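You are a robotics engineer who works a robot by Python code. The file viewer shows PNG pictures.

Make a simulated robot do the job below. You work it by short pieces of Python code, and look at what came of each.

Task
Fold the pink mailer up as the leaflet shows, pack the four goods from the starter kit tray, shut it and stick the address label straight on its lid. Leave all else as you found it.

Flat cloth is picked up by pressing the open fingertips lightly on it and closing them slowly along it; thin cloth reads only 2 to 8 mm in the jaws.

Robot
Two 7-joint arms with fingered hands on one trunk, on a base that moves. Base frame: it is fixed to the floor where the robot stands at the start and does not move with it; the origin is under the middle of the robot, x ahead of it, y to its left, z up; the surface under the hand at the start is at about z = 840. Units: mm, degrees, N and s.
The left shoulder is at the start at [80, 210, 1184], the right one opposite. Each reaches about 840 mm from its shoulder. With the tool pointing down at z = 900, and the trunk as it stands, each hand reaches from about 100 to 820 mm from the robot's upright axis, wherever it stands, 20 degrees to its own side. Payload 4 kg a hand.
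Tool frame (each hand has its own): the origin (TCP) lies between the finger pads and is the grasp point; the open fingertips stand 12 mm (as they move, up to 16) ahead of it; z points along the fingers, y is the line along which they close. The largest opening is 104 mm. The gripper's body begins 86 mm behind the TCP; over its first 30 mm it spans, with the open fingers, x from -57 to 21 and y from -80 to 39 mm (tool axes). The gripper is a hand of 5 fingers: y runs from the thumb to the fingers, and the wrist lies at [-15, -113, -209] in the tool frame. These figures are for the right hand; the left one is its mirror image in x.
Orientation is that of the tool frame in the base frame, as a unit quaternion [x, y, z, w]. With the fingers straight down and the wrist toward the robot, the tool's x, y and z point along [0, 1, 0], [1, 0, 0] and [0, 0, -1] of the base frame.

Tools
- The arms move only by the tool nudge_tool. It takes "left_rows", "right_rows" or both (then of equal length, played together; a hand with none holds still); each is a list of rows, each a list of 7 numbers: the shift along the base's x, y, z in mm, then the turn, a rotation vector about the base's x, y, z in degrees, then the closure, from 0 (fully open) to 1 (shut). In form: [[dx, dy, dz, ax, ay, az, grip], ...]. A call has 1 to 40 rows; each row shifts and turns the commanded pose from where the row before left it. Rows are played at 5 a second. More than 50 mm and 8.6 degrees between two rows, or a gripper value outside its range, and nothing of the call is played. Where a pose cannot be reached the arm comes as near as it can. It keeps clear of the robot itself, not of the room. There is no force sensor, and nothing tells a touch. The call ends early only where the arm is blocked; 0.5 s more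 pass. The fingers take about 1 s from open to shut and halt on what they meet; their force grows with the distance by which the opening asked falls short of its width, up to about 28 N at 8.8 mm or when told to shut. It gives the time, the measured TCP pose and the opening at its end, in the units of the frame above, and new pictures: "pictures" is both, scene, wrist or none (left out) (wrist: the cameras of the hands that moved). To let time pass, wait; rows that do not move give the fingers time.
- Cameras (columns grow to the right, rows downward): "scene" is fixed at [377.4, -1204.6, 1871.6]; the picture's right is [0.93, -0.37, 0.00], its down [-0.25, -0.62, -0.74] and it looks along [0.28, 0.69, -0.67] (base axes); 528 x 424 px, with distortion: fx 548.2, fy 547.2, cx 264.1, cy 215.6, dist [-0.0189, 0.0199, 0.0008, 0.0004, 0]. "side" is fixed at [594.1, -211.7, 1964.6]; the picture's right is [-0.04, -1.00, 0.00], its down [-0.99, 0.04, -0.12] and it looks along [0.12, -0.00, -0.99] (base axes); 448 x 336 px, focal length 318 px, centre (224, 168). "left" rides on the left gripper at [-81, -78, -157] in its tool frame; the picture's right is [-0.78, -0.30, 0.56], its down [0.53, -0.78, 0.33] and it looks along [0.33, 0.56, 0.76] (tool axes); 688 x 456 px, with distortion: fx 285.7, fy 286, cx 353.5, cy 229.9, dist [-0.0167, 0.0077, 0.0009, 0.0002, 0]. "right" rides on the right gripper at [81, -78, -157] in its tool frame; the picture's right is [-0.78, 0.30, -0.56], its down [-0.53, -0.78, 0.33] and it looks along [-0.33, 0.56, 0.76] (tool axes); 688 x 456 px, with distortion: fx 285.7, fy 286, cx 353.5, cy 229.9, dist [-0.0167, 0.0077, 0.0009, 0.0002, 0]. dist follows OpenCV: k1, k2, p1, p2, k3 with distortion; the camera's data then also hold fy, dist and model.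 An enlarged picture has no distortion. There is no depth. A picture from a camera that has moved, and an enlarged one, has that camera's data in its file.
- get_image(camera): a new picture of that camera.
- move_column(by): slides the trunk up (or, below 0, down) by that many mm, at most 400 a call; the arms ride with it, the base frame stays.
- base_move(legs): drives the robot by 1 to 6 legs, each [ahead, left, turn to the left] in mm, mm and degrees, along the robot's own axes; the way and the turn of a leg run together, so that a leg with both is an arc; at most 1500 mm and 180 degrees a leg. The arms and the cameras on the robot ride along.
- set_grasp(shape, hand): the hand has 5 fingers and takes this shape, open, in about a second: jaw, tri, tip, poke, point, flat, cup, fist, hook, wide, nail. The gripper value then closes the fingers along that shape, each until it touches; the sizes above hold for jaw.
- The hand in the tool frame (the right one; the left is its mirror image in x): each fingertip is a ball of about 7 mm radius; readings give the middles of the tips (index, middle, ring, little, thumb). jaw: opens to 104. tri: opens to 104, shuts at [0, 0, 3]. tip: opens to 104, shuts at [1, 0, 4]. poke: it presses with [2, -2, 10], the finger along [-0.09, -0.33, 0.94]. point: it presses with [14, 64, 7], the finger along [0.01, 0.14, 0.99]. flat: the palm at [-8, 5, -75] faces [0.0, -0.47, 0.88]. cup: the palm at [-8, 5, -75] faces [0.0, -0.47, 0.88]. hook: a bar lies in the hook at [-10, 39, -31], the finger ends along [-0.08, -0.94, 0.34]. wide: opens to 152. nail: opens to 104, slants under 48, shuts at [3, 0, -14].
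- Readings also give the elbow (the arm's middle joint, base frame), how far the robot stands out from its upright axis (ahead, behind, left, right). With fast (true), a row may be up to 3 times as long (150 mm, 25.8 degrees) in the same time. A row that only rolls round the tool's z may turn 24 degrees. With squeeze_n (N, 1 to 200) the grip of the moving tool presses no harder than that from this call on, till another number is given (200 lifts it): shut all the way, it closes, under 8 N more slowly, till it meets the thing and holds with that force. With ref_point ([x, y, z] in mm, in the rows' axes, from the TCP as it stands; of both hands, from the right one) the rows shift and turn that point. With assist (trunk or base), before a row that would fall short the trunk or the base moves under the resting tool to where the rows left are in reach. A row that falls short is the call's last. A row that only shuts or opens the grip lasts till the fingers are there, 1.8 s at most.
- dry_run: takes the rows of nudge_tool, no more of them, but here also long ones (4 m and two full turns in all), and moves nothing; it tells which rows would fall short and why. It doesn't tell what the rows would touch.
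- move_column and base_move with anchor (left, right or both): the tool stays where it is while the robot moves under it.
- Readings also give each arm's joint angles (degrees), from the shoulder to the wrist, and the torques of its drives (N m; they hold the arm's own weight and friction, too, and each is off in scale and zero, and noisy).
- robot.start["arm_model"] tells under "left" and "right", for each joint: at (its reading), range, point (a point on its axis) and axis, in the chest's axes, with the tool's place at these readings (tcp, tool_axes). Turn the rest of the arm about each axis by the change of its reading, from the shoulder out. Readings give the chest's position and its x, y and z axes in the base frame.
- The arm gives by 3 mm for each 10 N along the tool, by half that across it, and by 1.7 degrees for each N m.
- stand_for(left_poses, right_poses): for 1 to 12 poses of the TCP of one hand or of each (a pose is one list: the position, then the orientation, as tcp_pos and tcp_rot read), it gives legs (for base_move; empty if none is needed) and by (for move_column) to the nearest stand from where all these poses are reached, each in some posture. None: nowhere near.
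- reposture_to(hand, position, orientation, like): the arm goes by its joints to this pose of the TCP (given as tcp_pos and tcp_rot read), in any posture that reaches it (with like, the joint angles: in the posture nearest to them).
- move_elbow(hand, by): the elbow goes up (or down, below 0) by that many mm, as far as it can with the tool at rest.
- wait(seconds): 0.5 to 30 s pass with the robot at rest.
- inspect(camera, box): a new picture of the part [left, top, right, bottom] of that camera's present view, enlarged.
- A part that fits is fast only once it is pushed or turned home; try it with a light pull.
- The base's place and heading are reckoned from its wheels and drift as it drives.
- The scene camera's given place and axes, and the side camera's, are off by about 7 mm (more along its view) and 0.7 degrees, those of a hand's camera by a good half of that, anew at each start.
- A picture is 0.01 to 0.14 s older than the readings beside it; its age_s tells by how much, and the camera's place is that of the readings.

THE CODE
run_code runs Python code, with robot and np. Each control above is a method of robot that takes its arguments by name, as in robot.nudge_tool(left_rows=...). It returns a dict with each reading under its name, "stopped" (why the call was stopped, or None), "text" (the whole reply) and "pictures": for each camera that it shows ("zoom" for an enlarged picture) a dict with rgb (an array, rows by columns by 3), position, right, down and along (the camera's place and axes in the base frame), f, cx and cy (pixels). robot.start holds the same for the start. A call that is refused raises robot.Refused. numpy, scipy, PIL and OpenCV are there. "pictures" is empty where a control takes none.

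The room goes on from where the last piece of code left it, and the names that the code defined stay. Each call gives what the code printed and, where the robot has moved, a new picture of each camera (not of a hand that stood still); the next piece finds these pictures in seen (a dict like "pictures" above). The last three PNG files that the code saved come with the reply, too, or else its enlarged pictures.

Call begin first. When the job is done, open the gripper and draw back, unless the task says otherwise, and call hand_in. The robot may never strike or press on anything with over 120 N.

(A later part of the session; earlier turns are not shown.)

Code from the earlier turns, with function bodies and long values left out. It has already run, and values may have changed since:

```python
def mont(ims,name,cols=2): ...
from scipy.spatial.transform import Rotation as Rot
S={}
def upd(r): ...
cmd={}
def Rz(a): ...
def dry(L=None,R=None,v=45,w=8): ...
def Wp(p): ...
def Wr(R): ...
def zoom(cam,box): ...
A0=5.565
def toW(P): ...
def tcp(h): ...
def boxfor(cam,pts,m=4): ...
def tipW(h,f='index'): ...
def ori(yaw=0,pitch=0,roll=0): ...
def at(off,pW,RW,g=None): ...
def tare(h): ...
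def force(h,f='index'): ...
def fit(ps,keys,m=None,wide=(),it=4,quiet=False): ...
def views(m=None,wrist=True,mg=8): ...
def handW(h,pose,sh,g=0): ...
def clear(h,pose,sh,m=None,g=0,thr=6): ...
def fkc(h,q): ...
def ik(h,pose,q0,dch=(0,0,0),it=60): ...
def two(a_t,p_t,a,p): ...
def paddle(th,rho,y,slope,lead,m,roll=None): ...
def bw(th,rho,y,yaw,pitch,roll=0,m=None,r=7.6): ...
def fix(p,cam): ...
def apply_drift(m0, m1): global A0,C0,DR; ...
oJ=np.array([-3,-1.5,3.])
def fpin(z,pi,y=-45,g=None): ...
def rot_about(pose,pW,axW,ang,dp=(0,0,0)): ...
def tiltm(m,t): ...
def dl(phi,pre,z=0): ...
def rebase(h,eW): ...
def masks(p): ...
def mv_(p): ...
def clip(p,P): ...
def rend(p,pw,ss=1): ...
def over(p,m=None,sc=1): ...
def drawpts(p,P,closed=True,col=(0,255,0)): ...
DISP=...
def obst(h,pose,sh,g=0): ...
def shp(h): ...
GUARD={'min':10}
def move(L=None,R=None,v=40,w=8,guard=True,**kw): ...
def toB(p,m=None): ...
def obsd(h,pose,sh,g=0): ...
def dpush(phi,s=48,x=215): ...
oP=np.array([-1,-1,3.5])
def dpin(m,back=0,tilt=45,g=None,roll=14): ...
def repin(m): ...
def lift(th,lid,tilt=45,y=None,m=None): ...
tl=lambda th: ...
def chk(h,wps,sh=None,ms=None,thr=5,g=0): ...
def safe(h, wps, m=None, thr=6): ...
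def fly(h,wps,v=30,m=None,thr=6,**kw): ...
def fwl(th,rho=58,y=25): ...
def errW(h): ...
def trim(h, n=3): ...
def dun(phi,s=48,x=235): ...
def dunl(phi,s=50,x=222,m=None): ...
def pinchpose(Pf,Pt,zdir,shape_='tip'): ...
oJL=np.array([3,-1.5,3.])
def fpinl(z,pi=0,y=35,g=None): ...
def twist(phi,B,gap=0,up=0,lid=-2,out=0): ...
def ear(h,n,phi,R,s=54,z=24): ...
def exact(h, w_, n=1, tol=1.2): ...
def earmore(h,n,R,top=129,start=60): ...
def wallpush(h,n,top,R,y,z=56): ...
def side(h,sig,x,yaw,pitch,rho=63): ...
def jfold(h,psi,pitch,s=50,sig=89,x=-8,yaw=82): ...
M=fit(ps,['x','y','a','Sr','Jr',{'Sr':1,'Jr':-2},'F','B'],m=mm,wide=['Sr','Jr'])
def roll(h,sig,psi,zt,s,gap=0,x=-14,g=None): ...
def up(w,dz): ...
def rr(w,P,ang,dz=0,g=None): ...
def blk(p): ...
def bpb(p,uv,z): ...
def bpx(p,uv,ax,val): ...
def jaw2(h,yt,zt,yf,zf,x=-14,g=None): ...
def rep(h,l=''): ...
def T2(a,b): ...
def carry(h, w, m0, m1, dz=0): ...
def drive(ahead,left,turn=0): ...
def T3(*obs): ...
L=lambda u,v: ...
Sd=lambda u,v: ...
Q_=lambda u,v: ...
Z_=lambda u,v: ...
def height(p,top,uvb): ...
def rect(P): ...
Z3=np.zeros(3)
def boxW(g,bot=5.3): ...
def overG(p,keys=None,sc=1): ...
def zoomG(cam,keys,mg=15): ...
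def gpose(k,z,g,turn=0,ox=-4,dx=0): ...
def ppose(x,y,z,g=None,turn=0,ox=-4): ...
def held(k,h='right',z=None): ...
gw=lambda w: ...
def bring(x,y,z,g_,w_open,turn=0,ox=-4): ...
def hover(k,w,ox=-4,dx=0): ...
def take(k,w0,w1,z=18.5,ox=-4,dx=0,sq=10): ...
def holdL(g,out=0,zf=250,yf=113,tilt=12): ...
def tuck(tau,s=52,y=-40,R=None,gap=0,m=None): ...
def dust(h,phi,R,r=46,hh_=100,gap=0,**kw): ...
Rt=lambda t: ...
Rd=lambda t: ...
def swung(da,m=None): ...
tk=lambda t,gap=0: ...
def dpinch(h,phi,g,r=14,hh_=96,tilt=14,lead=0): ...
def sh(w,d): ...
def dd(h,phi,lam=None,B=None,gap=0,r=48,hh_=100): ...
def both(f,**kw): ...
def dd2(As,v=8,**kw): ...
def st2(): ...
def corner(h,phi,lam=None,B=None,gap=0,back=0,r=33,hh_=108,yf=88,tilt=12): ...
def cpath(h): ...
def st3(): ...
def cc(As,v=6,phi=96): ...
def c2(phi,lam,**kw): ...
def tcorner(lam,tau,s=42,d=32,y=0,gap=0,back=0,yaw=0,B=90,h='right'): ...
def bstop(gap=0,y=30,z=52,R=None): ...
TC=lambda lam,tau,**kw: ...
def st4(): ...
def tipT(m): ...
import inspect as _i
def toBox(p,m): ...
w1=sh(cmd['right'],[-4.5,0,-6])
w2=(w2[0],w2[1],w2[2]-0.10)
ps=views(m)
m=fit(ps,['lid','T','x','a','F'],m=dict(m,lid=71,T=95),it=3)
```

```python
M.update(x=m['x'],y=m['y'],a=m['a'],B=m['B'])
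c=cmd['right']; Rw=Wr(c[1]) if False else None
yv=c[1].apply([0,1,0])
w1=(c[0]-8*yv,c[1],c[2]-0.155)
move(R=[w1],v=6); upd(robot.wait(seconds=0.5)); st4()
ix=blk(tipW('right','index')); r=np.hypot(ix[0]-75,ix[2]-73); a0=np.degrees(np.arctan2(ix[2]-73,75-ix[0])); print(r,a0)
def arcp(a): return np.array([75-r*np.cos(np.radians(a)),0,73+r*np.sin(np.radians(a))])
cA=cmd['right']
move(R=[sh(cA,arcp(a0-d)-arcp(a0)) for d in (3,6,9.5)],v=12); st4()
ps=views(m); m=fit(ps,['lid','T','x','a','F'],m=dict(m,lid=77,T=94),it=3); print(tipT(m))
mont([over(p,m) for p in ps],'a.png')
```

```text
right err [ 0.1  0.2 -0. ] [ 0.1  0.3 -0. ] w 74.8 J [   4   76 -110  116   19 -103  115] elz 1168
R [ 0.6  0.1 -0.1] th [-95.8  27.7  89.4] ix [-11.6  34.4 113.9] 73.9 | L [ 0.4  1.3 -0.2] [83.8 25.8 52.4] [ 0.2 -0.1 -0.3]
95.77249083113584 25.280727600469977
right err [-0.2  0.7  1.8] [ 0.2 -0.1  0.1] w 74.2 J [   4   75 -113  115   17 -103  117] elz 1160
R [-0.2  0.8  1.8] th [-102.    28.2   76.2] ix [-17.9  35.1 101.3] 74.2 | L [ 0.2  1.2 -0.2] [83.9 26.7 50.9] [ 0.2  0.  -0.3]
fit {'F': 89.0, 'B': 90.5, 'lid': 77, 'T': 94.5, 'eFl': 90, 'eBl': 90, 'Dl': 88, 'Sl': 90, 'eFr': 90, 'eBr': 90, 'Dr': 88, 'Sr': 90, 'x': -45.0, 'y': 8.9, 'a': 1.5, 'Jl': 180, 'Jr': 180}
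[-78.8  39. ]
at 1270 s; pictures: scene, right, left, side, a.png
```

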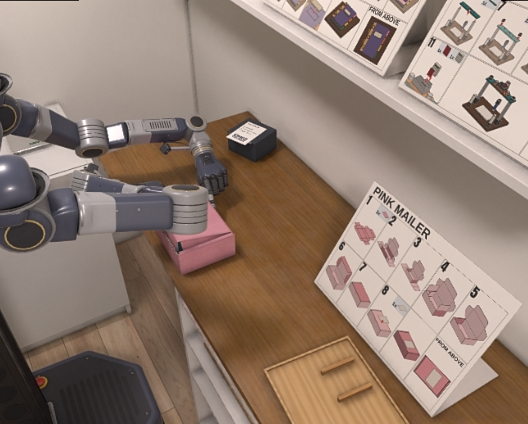

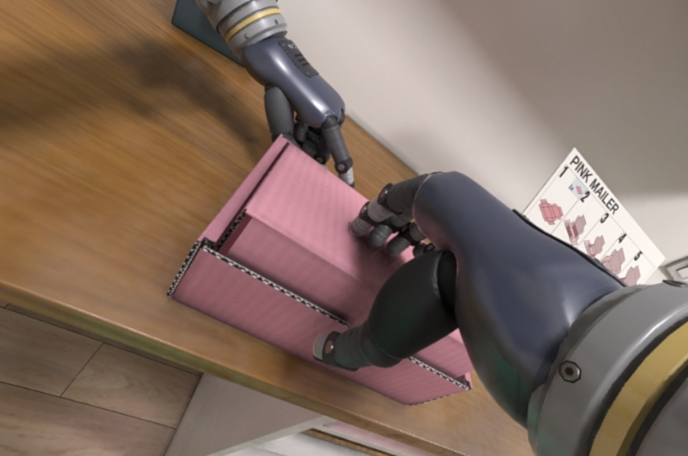

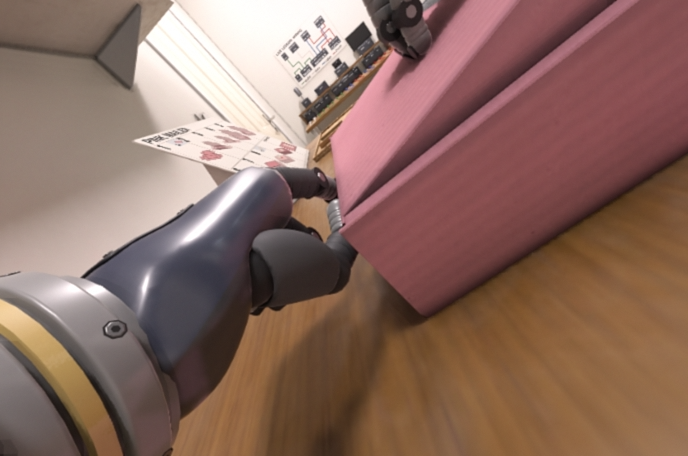

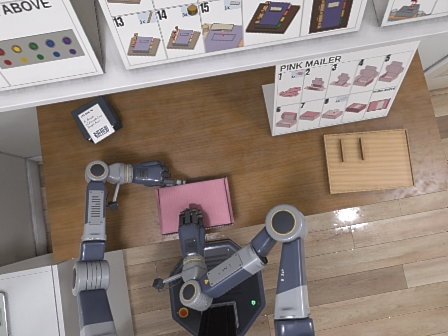

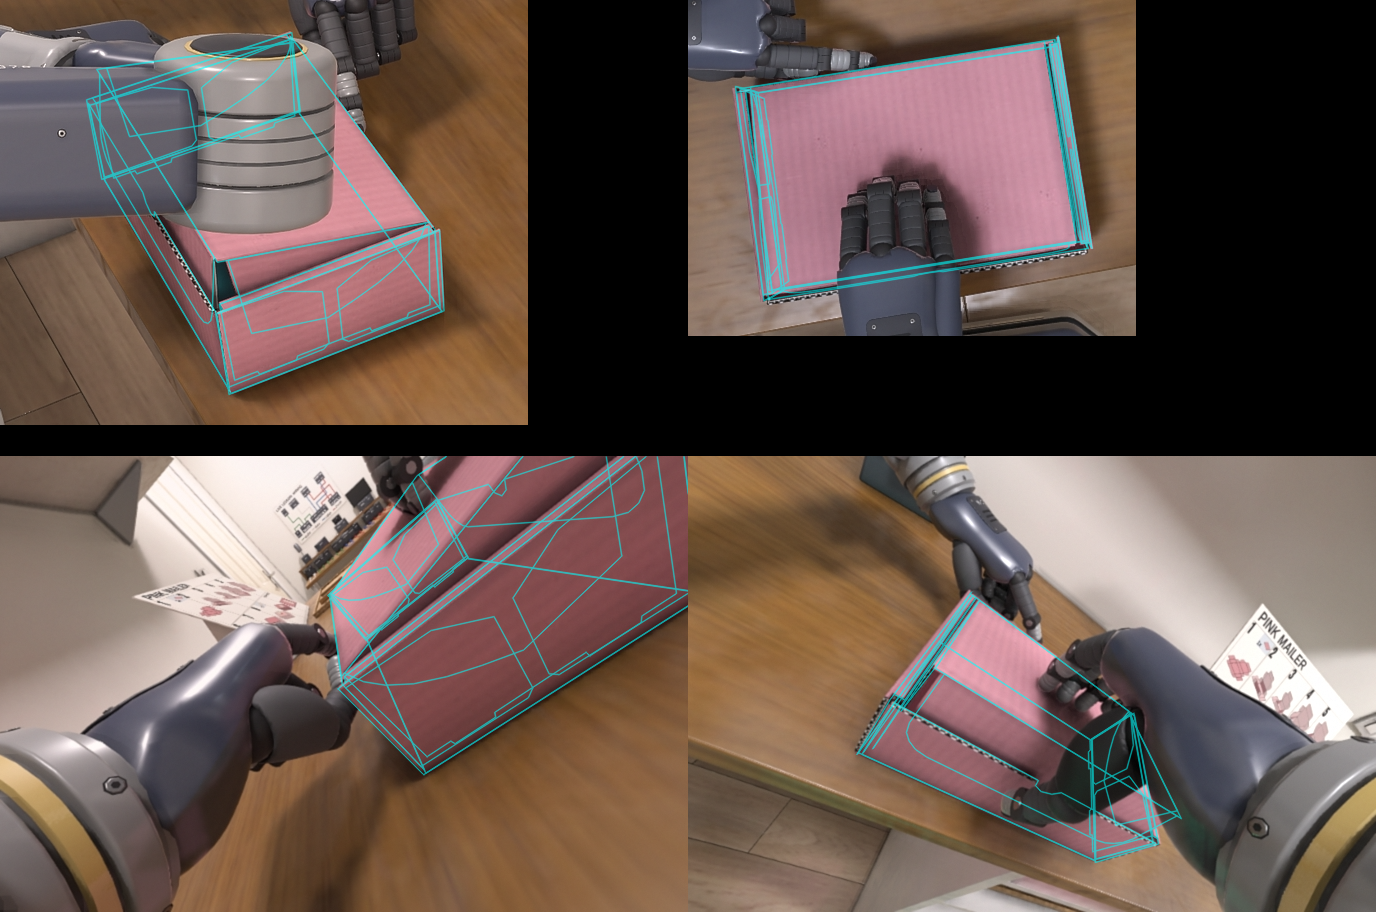

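```python
for d in (13,16,19,21):
    move(R=[sh(cA,arcp(a0-d)-arcp(a0))],v=12); st4()
    if errW('right')[2]>5: break
ps=views(m); m=fit(ps,['lid','x','a','F'],m=dict(m,lid=87,T=90),it=3); print(tipT(m))
mont([over(p,m) for p in ps],'a.png')
```

```text
right err [0.5 1.5 1.5] [0.3 0.  0.1] w 74.7 J [   3   74 -114  115   16 -103  117] elz 1160
R [0.6 1.5 1.5] th [-102.6   28.9   70.2] ix [-19.6  36.1  95.6] 74.7 | L [ 0.5  1.3 -0.1] [84.1 26.8 51. ] [ 0.3  0.  -0.2]
right err [0.4 0.4 1.1] [0.2 0.1 0.1] w 73.6 J [   3   74 -115  114   16 -102  118] elz 1151
R [0.4 0.4 1.1] th [-103.8   27.8   65. ] ix [-20.7  35.1  90.2] 73.6 | L [ 0.4  1.4 -0.2] [84.1 27.  51. ] [ 0.2  0.1 -0.2]
right err [-0.6  0.6  1.3] [0.2 0.1 0.1] w 73.2 J [   3   73 -115  114   15 -102  118] elz 1152
R [-0.6  0.7  1.3] th [-105.4   28.1   60.2] ix [-22.4  35.4  85.4] 73.2 | L [ 0.3  1.5 -0.2] [84.  27.1 51. ] [ 0.1  0.1 -0.2]
right err [-0.6  1.1  1. ] [ 0.1  0.2 -0.1] w 73.2 J [   3   72 -116  114   14 -102  118] elz 1151
R [-0.5  1.2  1. ] th [-105.7   28.8   56.7] ix [-22.6  35.8  81.7] 73.2 | L [ 0.2  1.2 -0.1] [83.9 26.7 51. ] [ 0.1  0.1 -0.3]
fit {'F': 90.0, 'B': 90.5, 'lid': 88.0, 'T': 90, 'eFl': 90, 'eBl': 90, 'Dl': 88, 'Sl': 90, 'eFr': 90, 'eBr': 90, 'Dr': 88, 'Sr': 90, 'x': -45.2, 'y': 8.9, 'a': 1.5, 'Jl': 180, 'Jr': 180}
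[-74.7  10.3]
at 1273 s; pictures: scene, right, side, a.png
```

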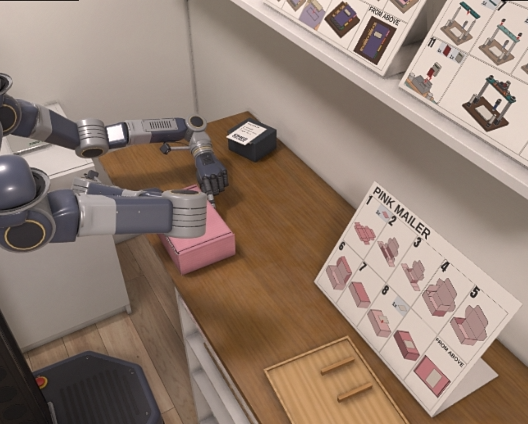

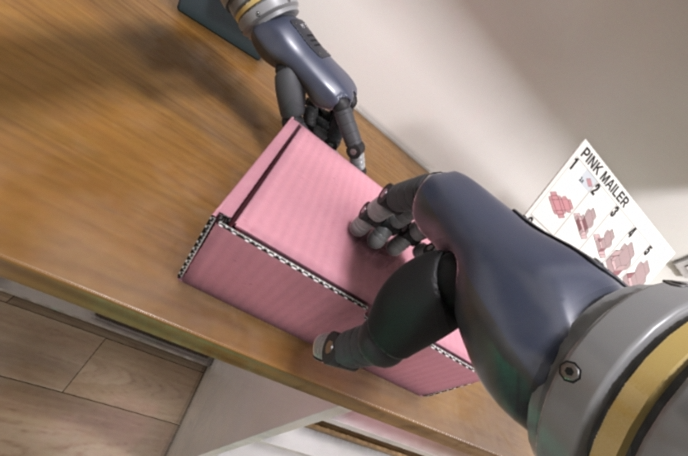

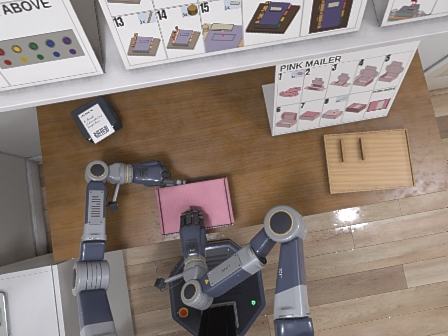

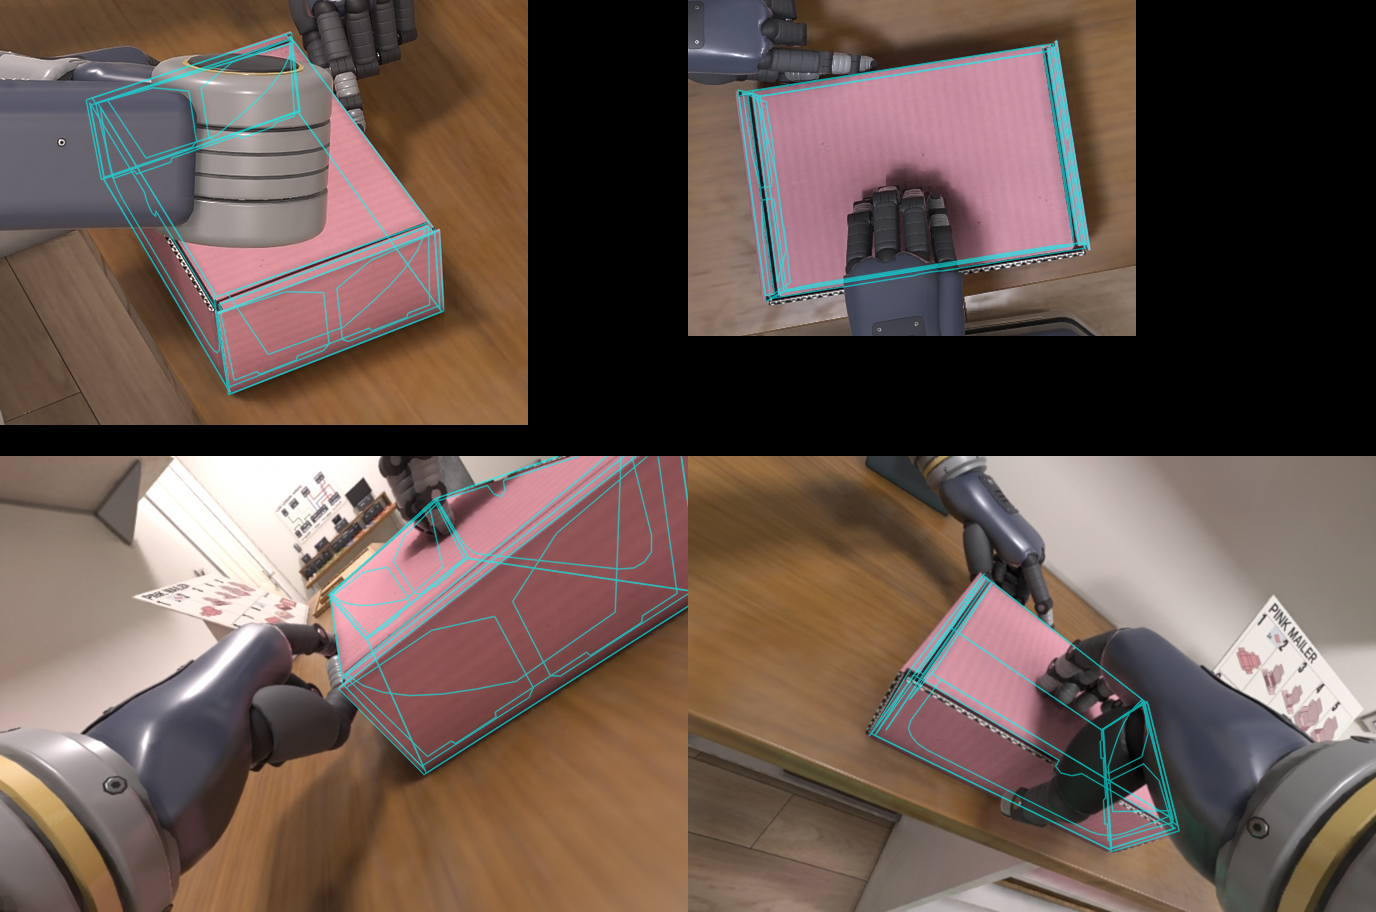

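```python
tare('right') if 'tare' in globals() else None
for d in (22.5,23.5,24.5):
    move(R=[sh(cA,arcp(a0-d)-arcp(a0))],v=8); st4(); print(force('right','middle'))
    if errW('right')[2]>3: break
ps=views(m); m=fit(ps,['lid','x','a','F'],m=dict(m,lid=90,T=90),it=3); print(tipT(m))
mont([p['rgb'] for p in ps],'a.png')
move(R=[up(cmd['right'],30)],v=15); upd(robot.wait(seconds=1.5)); st4()
ps=views(m); m=fit(ps,['lid','x','a','F'],m=dict(m,lid=89,T=90),it=3); print(tipT(m))
mont([p['rgb'] for p in ps],'b.png')
```

```text
right err [-0.5  2.2  2. ] [0.1 0.  0.1] w 73.4 J [   3   72 -116  113   14 -102  118] elz 1148
R [-0.3  2.2  2. ] th [-105.5   29.7   55. ] ix [-22.5  36.9  80.4] 73.4 | L [0.2 1.3 0. ] [83.8 26.8 51.1] [ 0.2  0.1 -0.3]
[-1.9  0.6  1.7]
right err [ 0.  -1.8  2.3] [ 0.  -0.1 -0.1] w 73.3 J [   3   72 -116  113   14 -102  118] elz 1149
R [-0.2 -1.8  2.3] th [-105.6   25.7   53.6] ix [-22.6  32.8  79. ] 73.3 | L [-0.1  1.2  0. ] [83.6 26.8 51.1] [ 0.2  0.  -0.4]
[-2.7 -0.3  2.4]
right err [0.7 0.5 3.2] [ 0.2 -0.2 -0.1] w 73.5 J [   3   72 -116  113   14 -102  119] elz 1150
R [0.8 0.4 3.2] th [-104.6   28.    52.7] ix [-21.7  35.   78.3] 73.5 | L [-0.2  1.   1.8] [83.5 26.6 52.9] [ 0.3  0.  -0.4]
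[-2.4  0.6  4.6]
fit {'F': 89.8, 'B': 90.5, 'lid': 89.8, 'T': 90, 'eFl': 90, 'eBl': 90, 'Dl': 88, 'Sl': 90, 'eFr': 90, 'eBr': 90, 'Dr': 88, 'Sr': 90, 'x': -45.0, 'y': 8.9, 'a': 1.5, 'Jl': 180, 'Jr': 180}
[-72.7   5.8]
right err [-1.2  0.4  1. ] [ 0.2  0.2 -0.1] w 73.9 J [   4   75 -112  116   18 -104  116] elz 1160
R [-0.6  0.6  0.7] th [-106.1   28.2   80.5] ix [-23.   35.2 105.5] 73.9 | L [0.3 1.  1.5] [84.  26.5 52.6] [ 0.1 -0.  -0.2]
fit {'F': 90.2, 'B': 90.5, 'lid': 90, 'T': 90, 'eFl': 90, 'eBl': 90, 'Dl': 88, 'Sl': 90, 'eFr': 90, 'eBr': 90, 'Dr': 88, 'Sr': 90, 'x': -45.2, 'y': 8.9, 'a': 1.6, 'Jl': 180, 'Jr': 180}
[-72.4   5.1]
at 1277 s; pictures: scene, right, side, a.png, b.png
```

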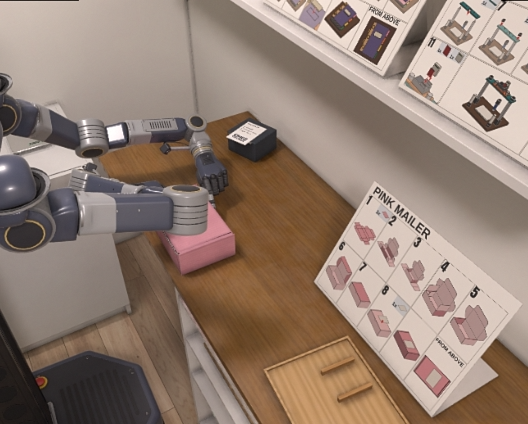

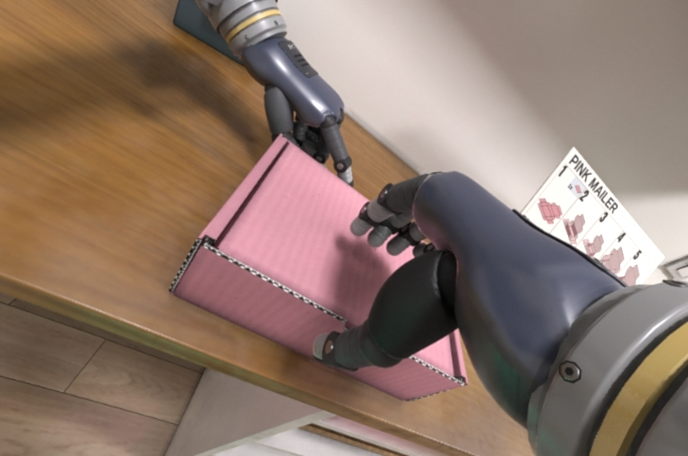

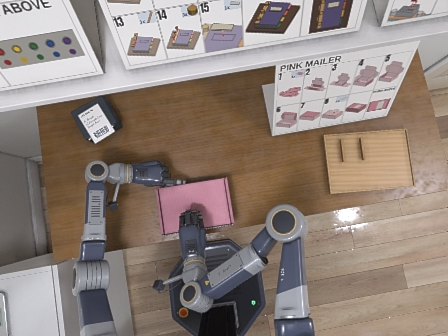

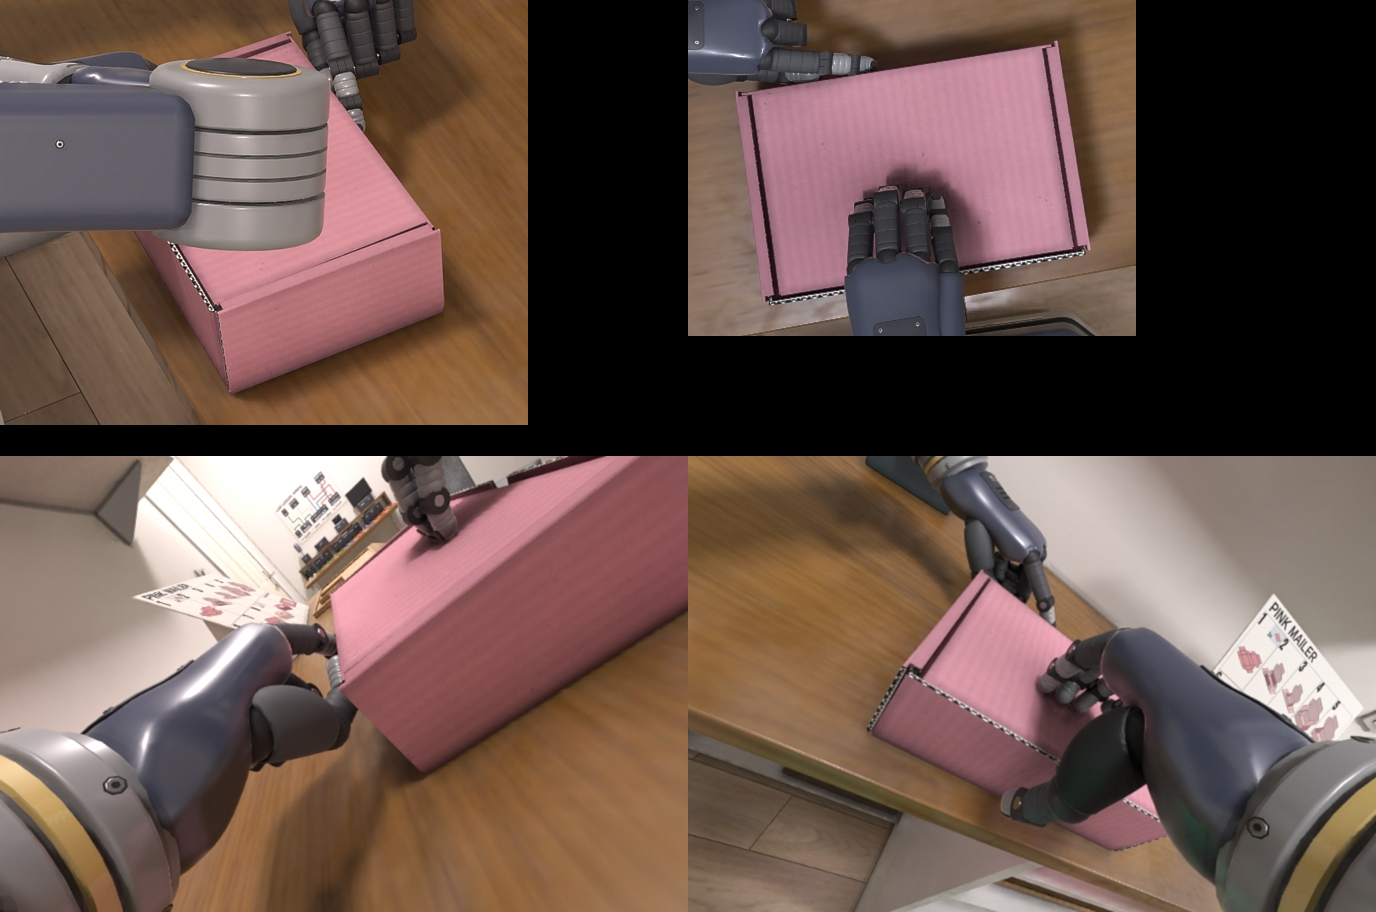

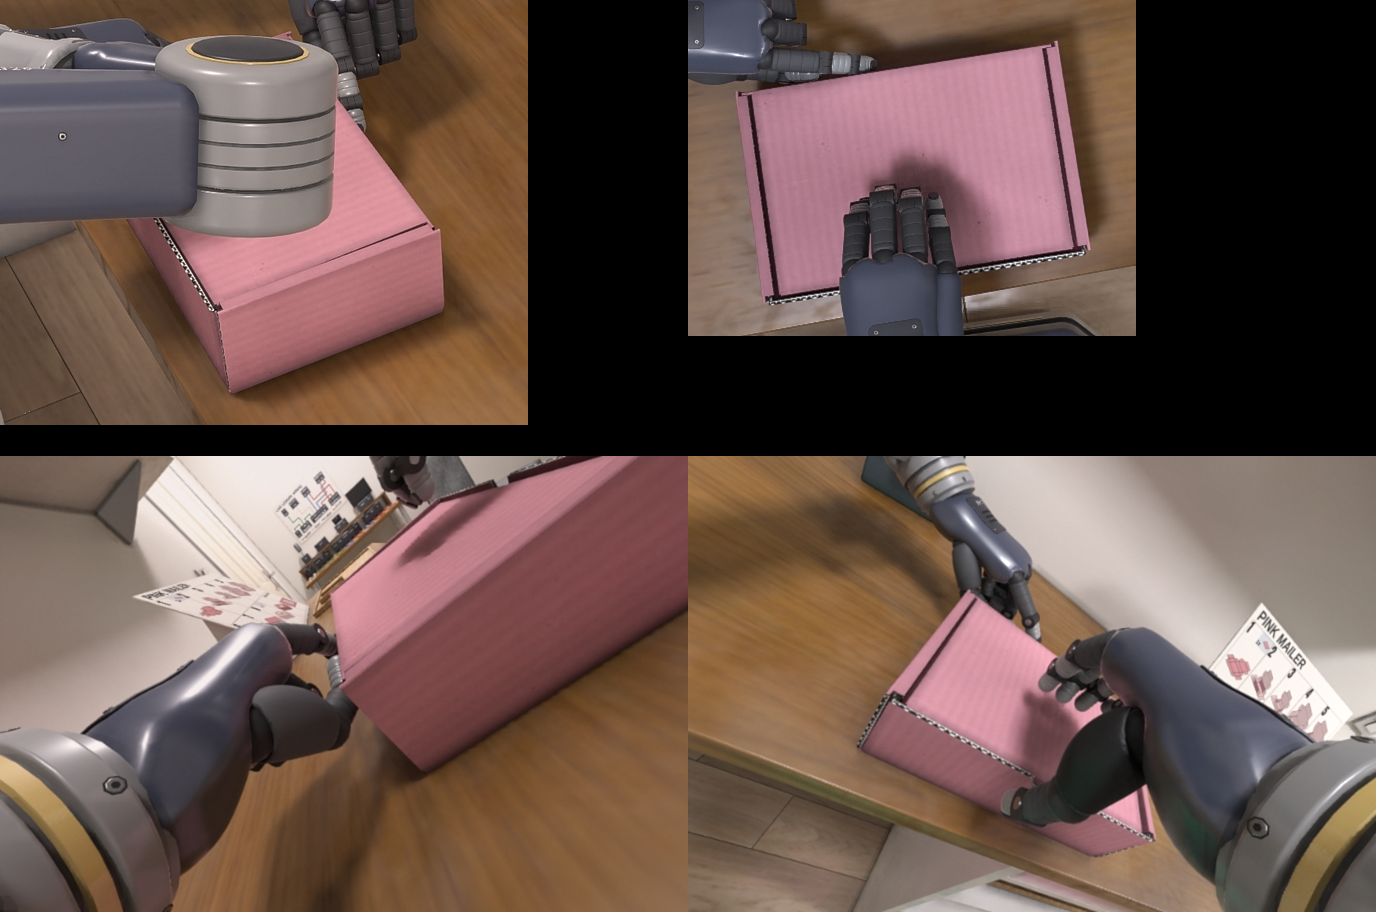

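```python
M.update(m); M.update(lid=90.5,T=90,F=89)
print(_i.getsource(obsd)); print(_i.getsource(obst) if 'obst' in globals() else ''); print(DISP, GUARD)
move(L=[sh(cmd['left'],[12,0,3]),sh(cmd['left'],[12,0,90])],R=[up(cmd['right'],15),up(cmd['right'],70)],v=40)
print(toW(tcp('left')[0]) if isinstance(tcp('left'),tuple) else tcp('left'), toW(tcp('right')[0]) if isinstance(tcp('right'),tuple) else tcp('right'))
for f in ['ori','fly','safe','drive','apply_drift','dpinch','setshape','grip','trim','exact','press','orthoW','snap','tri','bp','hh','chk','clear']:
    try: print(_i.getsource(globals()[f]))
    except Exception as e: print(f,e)
```

```text
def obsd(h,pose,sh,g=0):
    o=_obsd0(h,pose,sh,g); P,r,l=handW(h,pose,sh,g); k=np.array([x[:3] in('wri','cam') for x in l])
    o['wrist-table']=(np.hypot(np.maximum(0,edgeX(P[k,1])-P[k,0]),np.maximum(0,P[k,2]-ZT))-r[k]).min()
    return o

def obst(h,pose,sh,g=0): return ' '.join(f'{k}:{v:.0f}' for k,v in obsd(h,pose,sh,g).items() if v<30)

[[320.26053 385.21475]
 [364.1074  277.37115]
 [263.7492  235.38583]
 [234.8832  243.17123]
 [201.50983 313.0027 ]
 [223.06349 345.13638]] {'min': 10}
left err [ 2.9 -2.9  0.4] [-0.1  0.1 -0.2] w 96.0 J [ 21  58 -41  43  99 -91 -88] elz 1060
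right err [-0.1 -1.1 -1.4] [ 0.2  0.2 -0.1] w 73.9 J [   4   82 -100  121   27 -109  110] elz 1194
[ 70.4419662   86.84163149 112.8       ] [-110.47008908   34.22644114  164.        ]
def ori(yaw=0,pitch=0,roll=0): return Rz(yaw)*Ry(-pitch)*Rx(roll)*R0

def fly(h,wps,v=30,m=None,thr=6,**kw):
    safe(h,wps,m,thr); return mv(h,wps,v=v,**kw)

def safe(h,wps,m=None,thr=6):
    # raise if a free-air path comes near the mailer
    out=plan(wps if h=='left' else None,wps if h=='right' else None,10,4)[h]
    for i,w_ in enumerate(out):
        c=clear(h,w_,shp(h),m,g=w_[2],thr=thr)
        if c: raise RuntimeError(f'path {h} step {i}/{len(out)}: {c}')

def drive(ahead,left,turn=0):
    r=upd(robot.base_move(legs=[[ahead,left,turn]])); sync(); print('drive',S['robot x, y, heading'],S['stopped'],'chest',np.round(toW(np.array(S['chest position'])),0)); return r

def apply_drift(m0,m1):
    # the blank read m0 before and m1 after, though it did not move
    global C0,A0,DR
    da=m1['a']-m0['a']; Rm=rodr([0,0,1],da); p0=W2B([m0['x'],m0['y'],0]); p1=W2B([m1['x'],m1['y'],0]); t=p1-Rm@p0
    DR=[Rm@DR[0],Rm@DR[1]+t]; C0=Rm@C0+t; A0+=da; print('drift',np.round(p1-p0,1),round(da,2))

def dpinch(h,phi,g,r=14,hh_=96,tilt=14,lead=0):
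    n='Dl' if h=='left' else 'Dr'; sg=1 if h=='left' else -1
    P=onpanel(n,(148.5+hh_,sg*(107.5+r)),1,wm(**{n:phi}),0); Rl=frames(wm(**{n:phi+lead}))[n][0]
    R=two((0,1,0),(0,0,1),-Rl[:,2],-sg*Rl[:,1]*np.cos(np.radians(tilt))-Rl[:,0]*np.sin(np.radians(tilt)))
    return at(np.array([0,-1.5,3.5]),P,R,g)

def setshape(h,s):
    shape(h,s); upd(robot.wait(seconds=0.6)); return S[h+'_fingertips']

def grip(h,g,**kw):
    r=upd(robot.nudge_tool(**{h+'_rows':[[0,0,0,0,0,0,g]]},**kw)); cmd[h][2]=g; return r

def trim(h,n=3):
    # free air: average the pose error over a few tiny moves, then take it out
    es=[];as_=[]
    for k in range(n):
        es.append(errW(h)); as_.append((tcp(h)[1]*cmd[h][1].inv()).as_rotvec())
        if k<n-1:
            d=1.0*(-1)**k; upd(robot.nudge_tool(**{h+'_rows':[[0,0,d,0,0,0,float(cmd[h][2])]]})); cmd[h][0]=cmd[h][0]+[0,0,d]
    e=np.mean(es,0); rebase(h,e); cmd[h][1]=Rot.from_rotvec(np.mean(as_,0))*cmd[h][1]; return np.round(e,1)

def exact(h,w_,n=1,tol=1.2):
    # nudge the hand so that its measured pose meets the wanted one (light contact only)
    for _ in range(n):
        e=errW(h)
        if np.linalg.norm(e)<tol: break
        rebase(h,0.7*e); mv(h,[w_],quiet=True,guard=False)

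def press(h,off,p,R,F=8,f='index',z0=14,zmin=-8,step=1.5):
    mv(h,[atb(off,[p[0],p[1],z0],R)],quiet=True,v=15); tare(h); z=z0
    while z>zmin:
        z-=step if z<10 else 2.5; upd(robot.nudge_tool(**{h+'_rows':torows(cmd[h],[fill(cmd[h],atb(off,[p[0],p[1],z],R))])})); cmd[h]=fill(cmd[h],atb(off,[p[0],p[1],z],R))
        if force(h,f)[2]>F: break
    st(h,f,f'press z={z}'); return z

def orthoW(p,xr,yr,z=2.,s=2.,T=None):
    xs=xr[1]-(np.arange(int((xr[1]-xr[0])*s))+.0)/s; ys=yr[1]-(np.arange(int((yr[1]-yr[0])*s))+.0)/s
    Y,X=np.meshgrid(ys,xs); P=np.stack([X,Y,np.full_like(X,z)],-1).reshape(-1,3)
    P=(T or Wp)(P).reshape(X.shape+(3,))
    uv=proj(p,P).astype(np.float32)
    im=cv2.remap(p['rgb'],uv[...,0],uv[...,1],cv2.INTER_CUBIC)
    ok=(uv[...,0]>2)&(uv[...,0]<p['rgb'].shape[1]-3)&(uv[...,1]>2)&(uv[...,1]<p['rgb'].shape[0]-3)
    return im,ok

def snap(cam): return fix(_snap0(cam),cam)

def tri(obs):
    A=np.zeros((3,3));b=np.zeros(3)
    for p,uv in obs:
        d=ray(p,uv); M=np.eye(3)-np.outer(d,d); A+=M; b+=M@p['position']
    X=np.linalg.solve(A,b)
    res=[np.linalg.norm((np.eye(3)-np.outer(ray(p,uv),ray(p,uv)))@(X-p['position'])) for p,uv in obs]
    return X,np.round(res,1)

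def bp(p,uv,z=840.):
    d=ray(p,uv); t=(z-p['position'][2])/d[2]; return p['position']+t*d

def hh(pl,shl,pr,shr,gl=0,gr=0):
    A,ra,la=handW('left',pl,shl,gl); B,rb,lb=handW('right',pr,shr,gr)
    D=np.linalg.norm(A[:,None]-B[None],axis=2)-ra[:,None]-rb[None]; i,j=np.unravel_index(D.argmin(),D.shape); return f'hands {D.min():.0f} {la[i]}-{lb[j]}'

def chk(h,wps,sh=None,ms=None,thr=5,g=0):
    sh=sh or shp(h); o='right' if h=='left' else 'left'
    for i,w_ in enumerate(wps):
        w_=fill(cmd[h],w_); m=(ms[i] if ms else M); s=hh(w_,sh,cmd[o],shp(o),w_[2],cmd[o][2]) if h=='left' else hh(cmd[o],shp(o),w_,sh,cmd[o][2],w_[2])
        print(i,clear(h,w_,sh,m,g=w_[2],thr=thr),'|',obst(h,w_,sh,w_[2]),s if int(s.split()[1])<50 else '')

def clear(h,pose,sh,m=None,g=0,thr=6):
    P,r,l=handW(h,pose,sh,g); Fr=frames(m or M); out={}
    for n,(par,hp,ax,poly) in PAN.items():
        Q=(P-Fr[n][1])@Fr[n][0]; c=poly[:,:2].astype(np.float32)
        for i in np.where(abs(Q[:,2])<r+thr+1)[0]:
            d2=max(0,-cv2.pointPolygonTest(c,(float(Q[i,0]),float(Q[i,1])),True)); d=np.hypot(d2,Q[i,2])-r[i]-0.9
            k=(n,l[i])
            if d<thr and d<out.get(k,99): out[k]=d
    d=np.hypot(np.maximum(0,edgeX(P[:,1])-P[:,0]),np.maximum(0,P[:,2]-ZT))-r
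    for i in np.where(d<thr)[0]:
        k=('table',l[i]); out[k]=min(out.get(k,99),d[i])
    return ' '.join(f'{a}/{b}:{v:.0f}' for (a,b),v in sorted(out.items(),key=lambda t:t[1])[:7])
at 1279 s; pictures: scene, right, left, side
```

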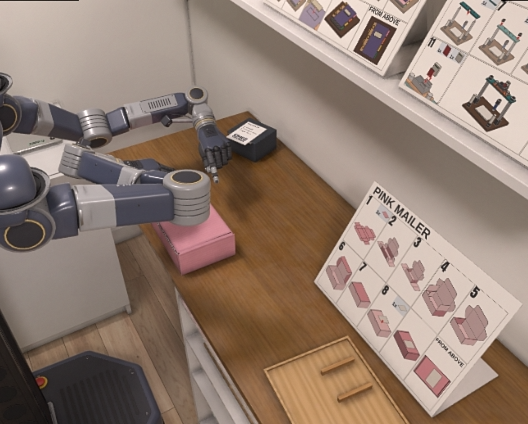

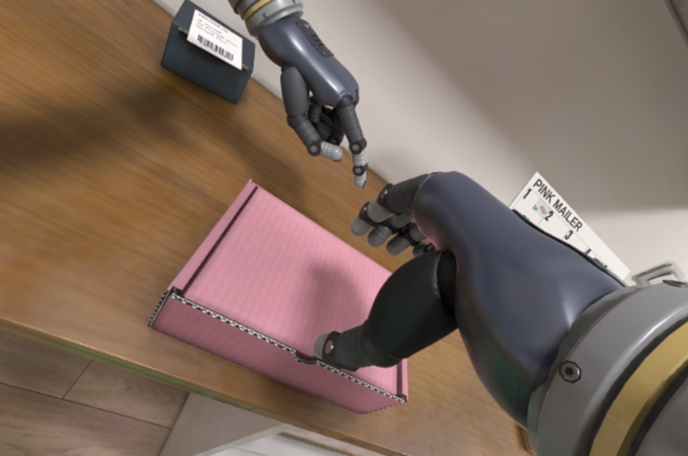

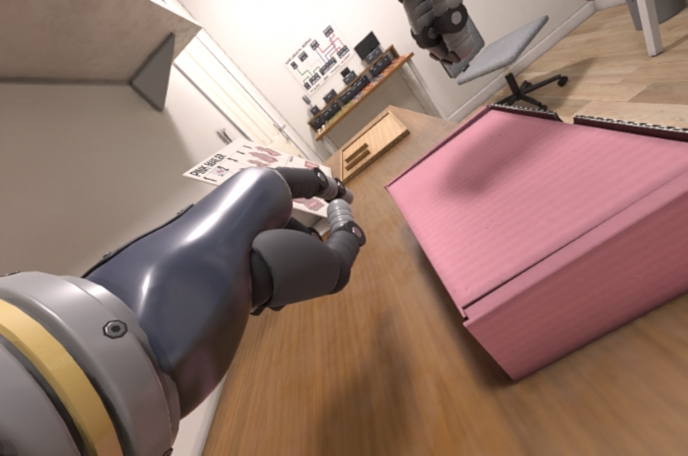

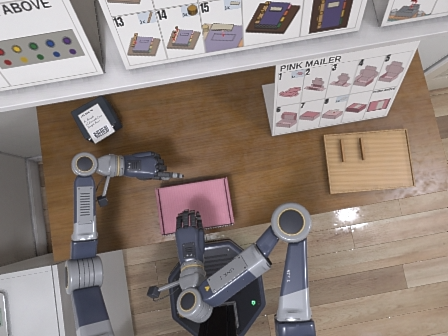

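```python
def poseW(h):
    p,R=tcp(h); return np.round(toW(p),1), np.round((Rz(-A0)*R).as_matrix().T,2)
print(poseW('left'),poseW('right'), oP,oJ,oJL)
print(robot.start['arm_model']['left'] if False else [ (j['range']) for j in robot.start['arm_model']['left']['joints']] if 'joints' in robot.start['arm_model']['left'] else robot.start['arm_model']['left'].keys())
wR=[at(Z3,[-110,-60,210],ori(0,30),0.3),at(Z3,[-110,-200,200],ori(10,45),0.3)]
print(dry(R=wR)); chk('right',wR)
ps=[zoom(c,boxfor(c,Wp(np.array([[190,220,0],[370,220,0],[370,400,80],[190,400,80.]])),4)) for c in('scene','side')]
mont([p['rgb'] for p in ps],'a.png')
```

```text
(array([ 70.4,  86.8, 112.8]), array([[ 0.99, -0.1 , -0.  ],
       [-0.09, -0.88,  0.47],
       [-0.05, -0.47, -0.88]])) (array([-110.5,   34.2,  164. ]), array([[-0.02,  1.  ,  0.  ],
       [ 0.95,  0.02,  0.3 ],
       [ 0.3 ,  0.01, -0.95]])) [-1.  -1.   3.5] [-3.  -1.5  3. ] [ 3.  -1.5  3. ]
dict_keys(['at', 'range', 'point', 'axis', 'slides', 'tcp', 'tool_axes'])
right hand would fall short: row 4, 5, 6, 7 (row 4: the arm would meet the robot's body; short by 5.0 mm and 1.0 degrees; another posture of the arm reaches the last pose; with assist the robot looks for a place from which the rows are in reach)
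right fingertips at the last pose, as now bent (base frame): [[581.0, -327.0, 1069.0], [586.0, -343.0, 1070.0], [587.0, -360.0, 1073.0], [583.0, -376.0, 1082.0], [522.0, -349.0, 1008.0]]
0  |  
1  |
at 1279 s; pictures: scene, side, a.png
```

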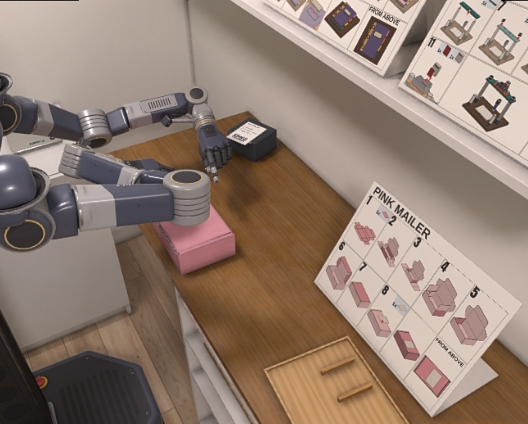

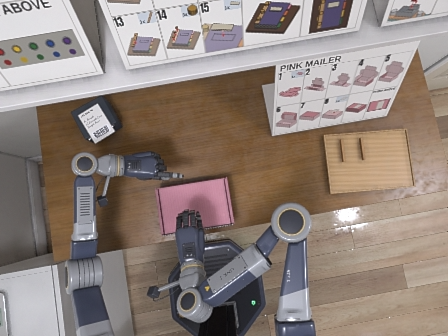

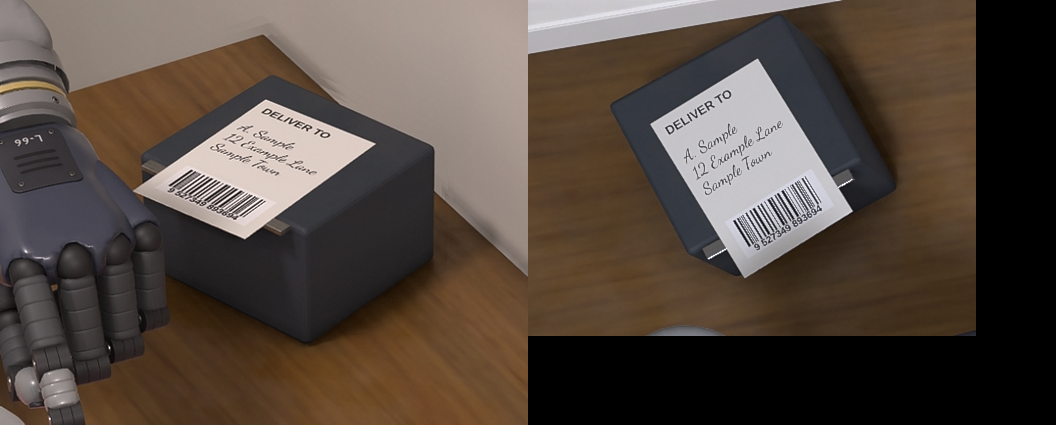

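```python
print(robot.start['arm_model']['left']['range'], S['left_joint angles'])
wR=[at(Z3,[-70,-60,190],ori(10,20),0.3),at(Z3,[-20,-220,200],ori(20,30),0.3)]
print(dry(R=wR)); chk('right',wR)
def optA(yaw,th): return ori(yaw,90-th)
def optB(yaw,th): return ori(yaw,90-th)*Rz(180)
def pq(w_): return list(np.round(w_[0],1))+list(w_[1].as_quat())
for nm,R_,P_ in [('A pick',optA(24,28),[226,281,74]),('A place',optA(1.6,20),[-95,-13,110]),('B pick',optB(24,0),[226,281,74]),('B place',optB(1.6,20),[-95,-13,110])]:
    w_=at(Z3,P_,R_,0.7)
    r=robot.stand_for(left_poses=[pq(w_)]); print(nm,r['text'][:300]); print('   ',obst('left',w_,'jaw',0.7),'|',clear('left',w_,'jaw',M,0.85))
```

```text
[[-107.0, 107.0], [-66.0, 124.0], [-147.0, 147.0], [2.0, 147.0], [-164.0, 164.0], [-115.0, 115.0], [-172.0, 172.0]] [21.3, 57.7, -41.3, 42.8, 99.1, -91.4, -88.3]
every row is in reach
right fingertips at the last pose, as now bent (base frame): [[674.0, -332.0, 1059.0], [682.0, -347.0, 1060.0], [687.0, -362.0, 1063.0], [689.0, -378.0, 1075.0], [608.0, -369.0, 1017.0]]
0  |  
1  |  
A pick legs: []
by: -100.0
    disp/t2:-7 wrist-table:17 | 
A place legs: []
by: 0.0
     | 
B pick legs: []
by: -100.0
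    disp/i2:-7 | 
B place legs: []
by: 100.0
     |
at 1279 s; pictures: scene, side
```

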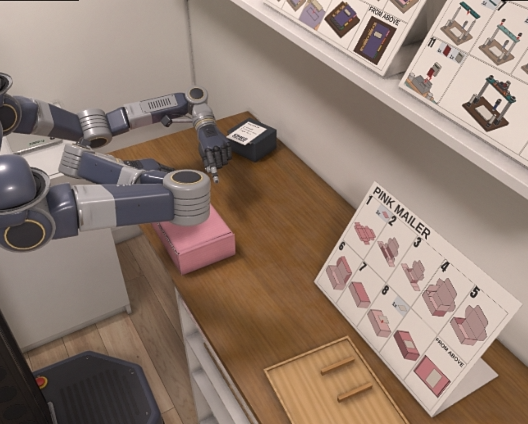

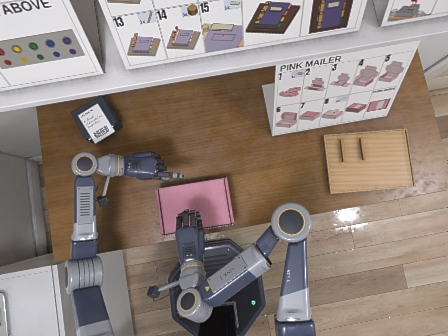

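```python
move(R=wR,v=40)
w_=(np.zeros(3),Rot.identity(),1.0)
P_,r_,l_=handW('left',at(Z3,[0,0,0],Rot.identity(),1.0),'jaw',1.0)
for a,b,c in zip(np.round(P_),r_,l_):
    if c[0] in 'itcwp': print(c,a,round(b,1),end='; ')
```

```text
right err [ 0.6  3.3 -3.7] [ 0.2  0.2 -0.3] w 73.9 J [  85   96 -110  125    7  -19   84] elz 1266
i0 [ -6.  30. -82.] 10.0; i0 [ -6.  28. -73.] 9.7; i0 [ -6.  26. -64.] 9.4; i0 [ -6.  23. -54.] 9.1; i0 [ -6.  21. -45.] 8.8; i1 [ -6.  19. -36.] 8.5; i1 [ -6.  16. -28.] 8.2; i1 [ -6.  13. -21.] 7.8; i2 [ -6.  10. -13.] 7.5; i2 [-6.  8. -4.] 7.1; i2 [-6.  5.  4.] 6.7; t0 [ -5. -28. -95.] 14.0; t0 [ -4. -29. -86.] 13.4; t0 [ -4. -31. -77.] 12.8; t0 [ -3. -32. -68.] 12.2; t0 [ -3. -34. -59.] 11.6; t1 [ -2. -35. -50.] 11.0; t1 [ -2. -30. -42.] 10.4; t1 [ -2. -24. -34.] 9.8; t1 [ -1. -19. -27.] 9.1; t2 [ -1. -13. -19.] 8.5; t2 [-0. -9. -8.] 7.8; t2 [-0. -6.  3.] 7.0; palm0 [ 38.  22. -90.] 16.0; palm0 [ 37.  15. -94.] 16.7; palm0 [ 37.   7. -97.] 17.3; palm0 [  36.   -0. -101.] 18.0; palm0 [  36.   -8. -104.] 18.7; palm0 [  35.  -15. -108.] 19.3; palm0 [  35.  -23. -111.] 20.0; palm0 [  34.  -30. -115.] 20.7; palm0 [  34.  -38. -118.] 21.3; palm0 [  33.  -45. -122.] 22.0; palm0 [ 16.  22. -90.] 16.0; palm0 [ 16.  15. -94.] 16.7; palm0 [ 16.   7. -97.] 17.3; palm0 [  16.   -0. -101.] 18.0; palm0 [  16.   -8. -104.] 18.7; palm0 [  16.  -15. -108.] 19.3; palm0 [  16.  -23. -111.] 20.0; palm0 [  16.  -30. -115.] 20.7; palm0 [  16.  -38. -118.] 21.3; palm0 [  16.  -45. -122.] 22.0; palm0 [ -5.  22. -90.] 16.0; palm0 [ -5.  15. -94.] 16.7; palm0 [ -4.   7. -97.] 17.3; palm0 [  -4.   -0. -101.] 18.0; palm0 [  -3.   -8. -104.] 18.7; palm0 [  -3.  -15. -108.] 19.3; palm0 [  -2.  -23. -111.] 20.0; palm0 [  -2.  -30. -115.] 20.7; palm0 [  -1.  -38. -118.] 21.3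; palm0 [  -1.  -45. -122.] 22.0; wrist0 [  15.  -66. -148.] 38.0; wrist0 [  15.  -71. -154.] 39.0; wrist0 [  15.  -76. -161.] 40.0; wrist0 [  15.  -80. -167.] 41.0; wrist0 [  15.  -85. -174.] 42.0; wrist1 [  15.  -90. -180.] 43.0; wrist1 [  15.  -96. -187.] 46.2; wrist1 [  15. -102. -194.] 49.5; wrist1 [  15. -107. -202.] 52.8; wrist1 [  15. -113. -209.] 56.0; cam0 [ -20.  -85. -170.] 12.0; cam0 [ -29.  -84. -169.] 13.9; cam0 [ -37.  -84. -167.] 15.7; cam0 [ -46.  -83. -166.] 17.6; cam0 [ -55.  -82. -164.] 19.4; cam0 [ -64.  -81. -163.] 21.3; cam0 [ -72.  -81. -161.] 23.1; cam0 [ -81.  -80. -160.] 25.0;
at 1281 s; pictures: scene, right, side
```

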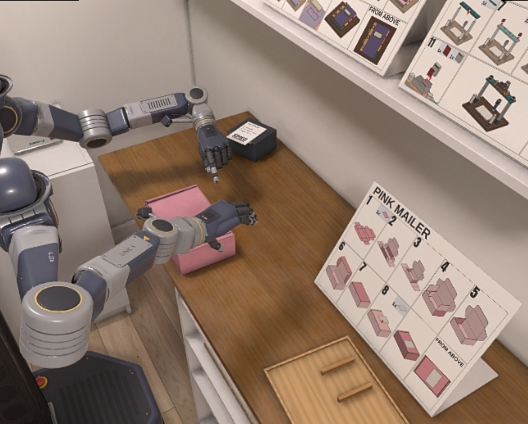

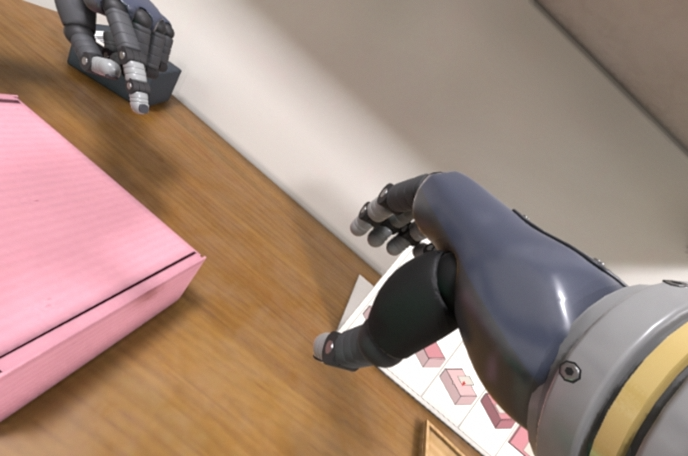

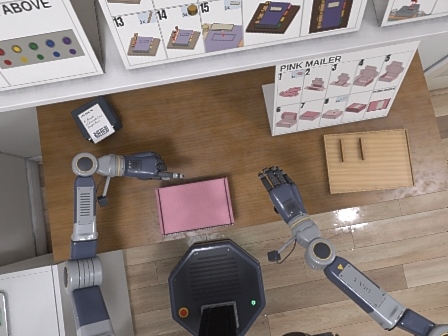

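```python
p1=zoom('scene',[335,285,425,375]); p2=zoom('scene',[395,335,470,410]); p3=zoom('side',[325,85,395,130])
pv=views(M,wrist=False)
mont([p1['rgb'],p2['rgb'],p3['rgb'],pv[1]['rgb']],'a.png')
m=fit(pv,['x','y','a','lid'],m=M,it=3)
```

```text
fit {'F': 89, 'B': 90.5, 'lid': 90.5, 'T': 90, 'eFl': 90, 'eBl': 90, 'Dl': 88, 'Sl': 90, 'eFr': 90, 'eBr': 90, 'Dr': 88, 'Sr': 90, 'x': -45.2, 'y': 9.2, 'a': 1.6, 'Jl': 180, 'Jr': 180}
at 1281 s; pictures: a.png
```

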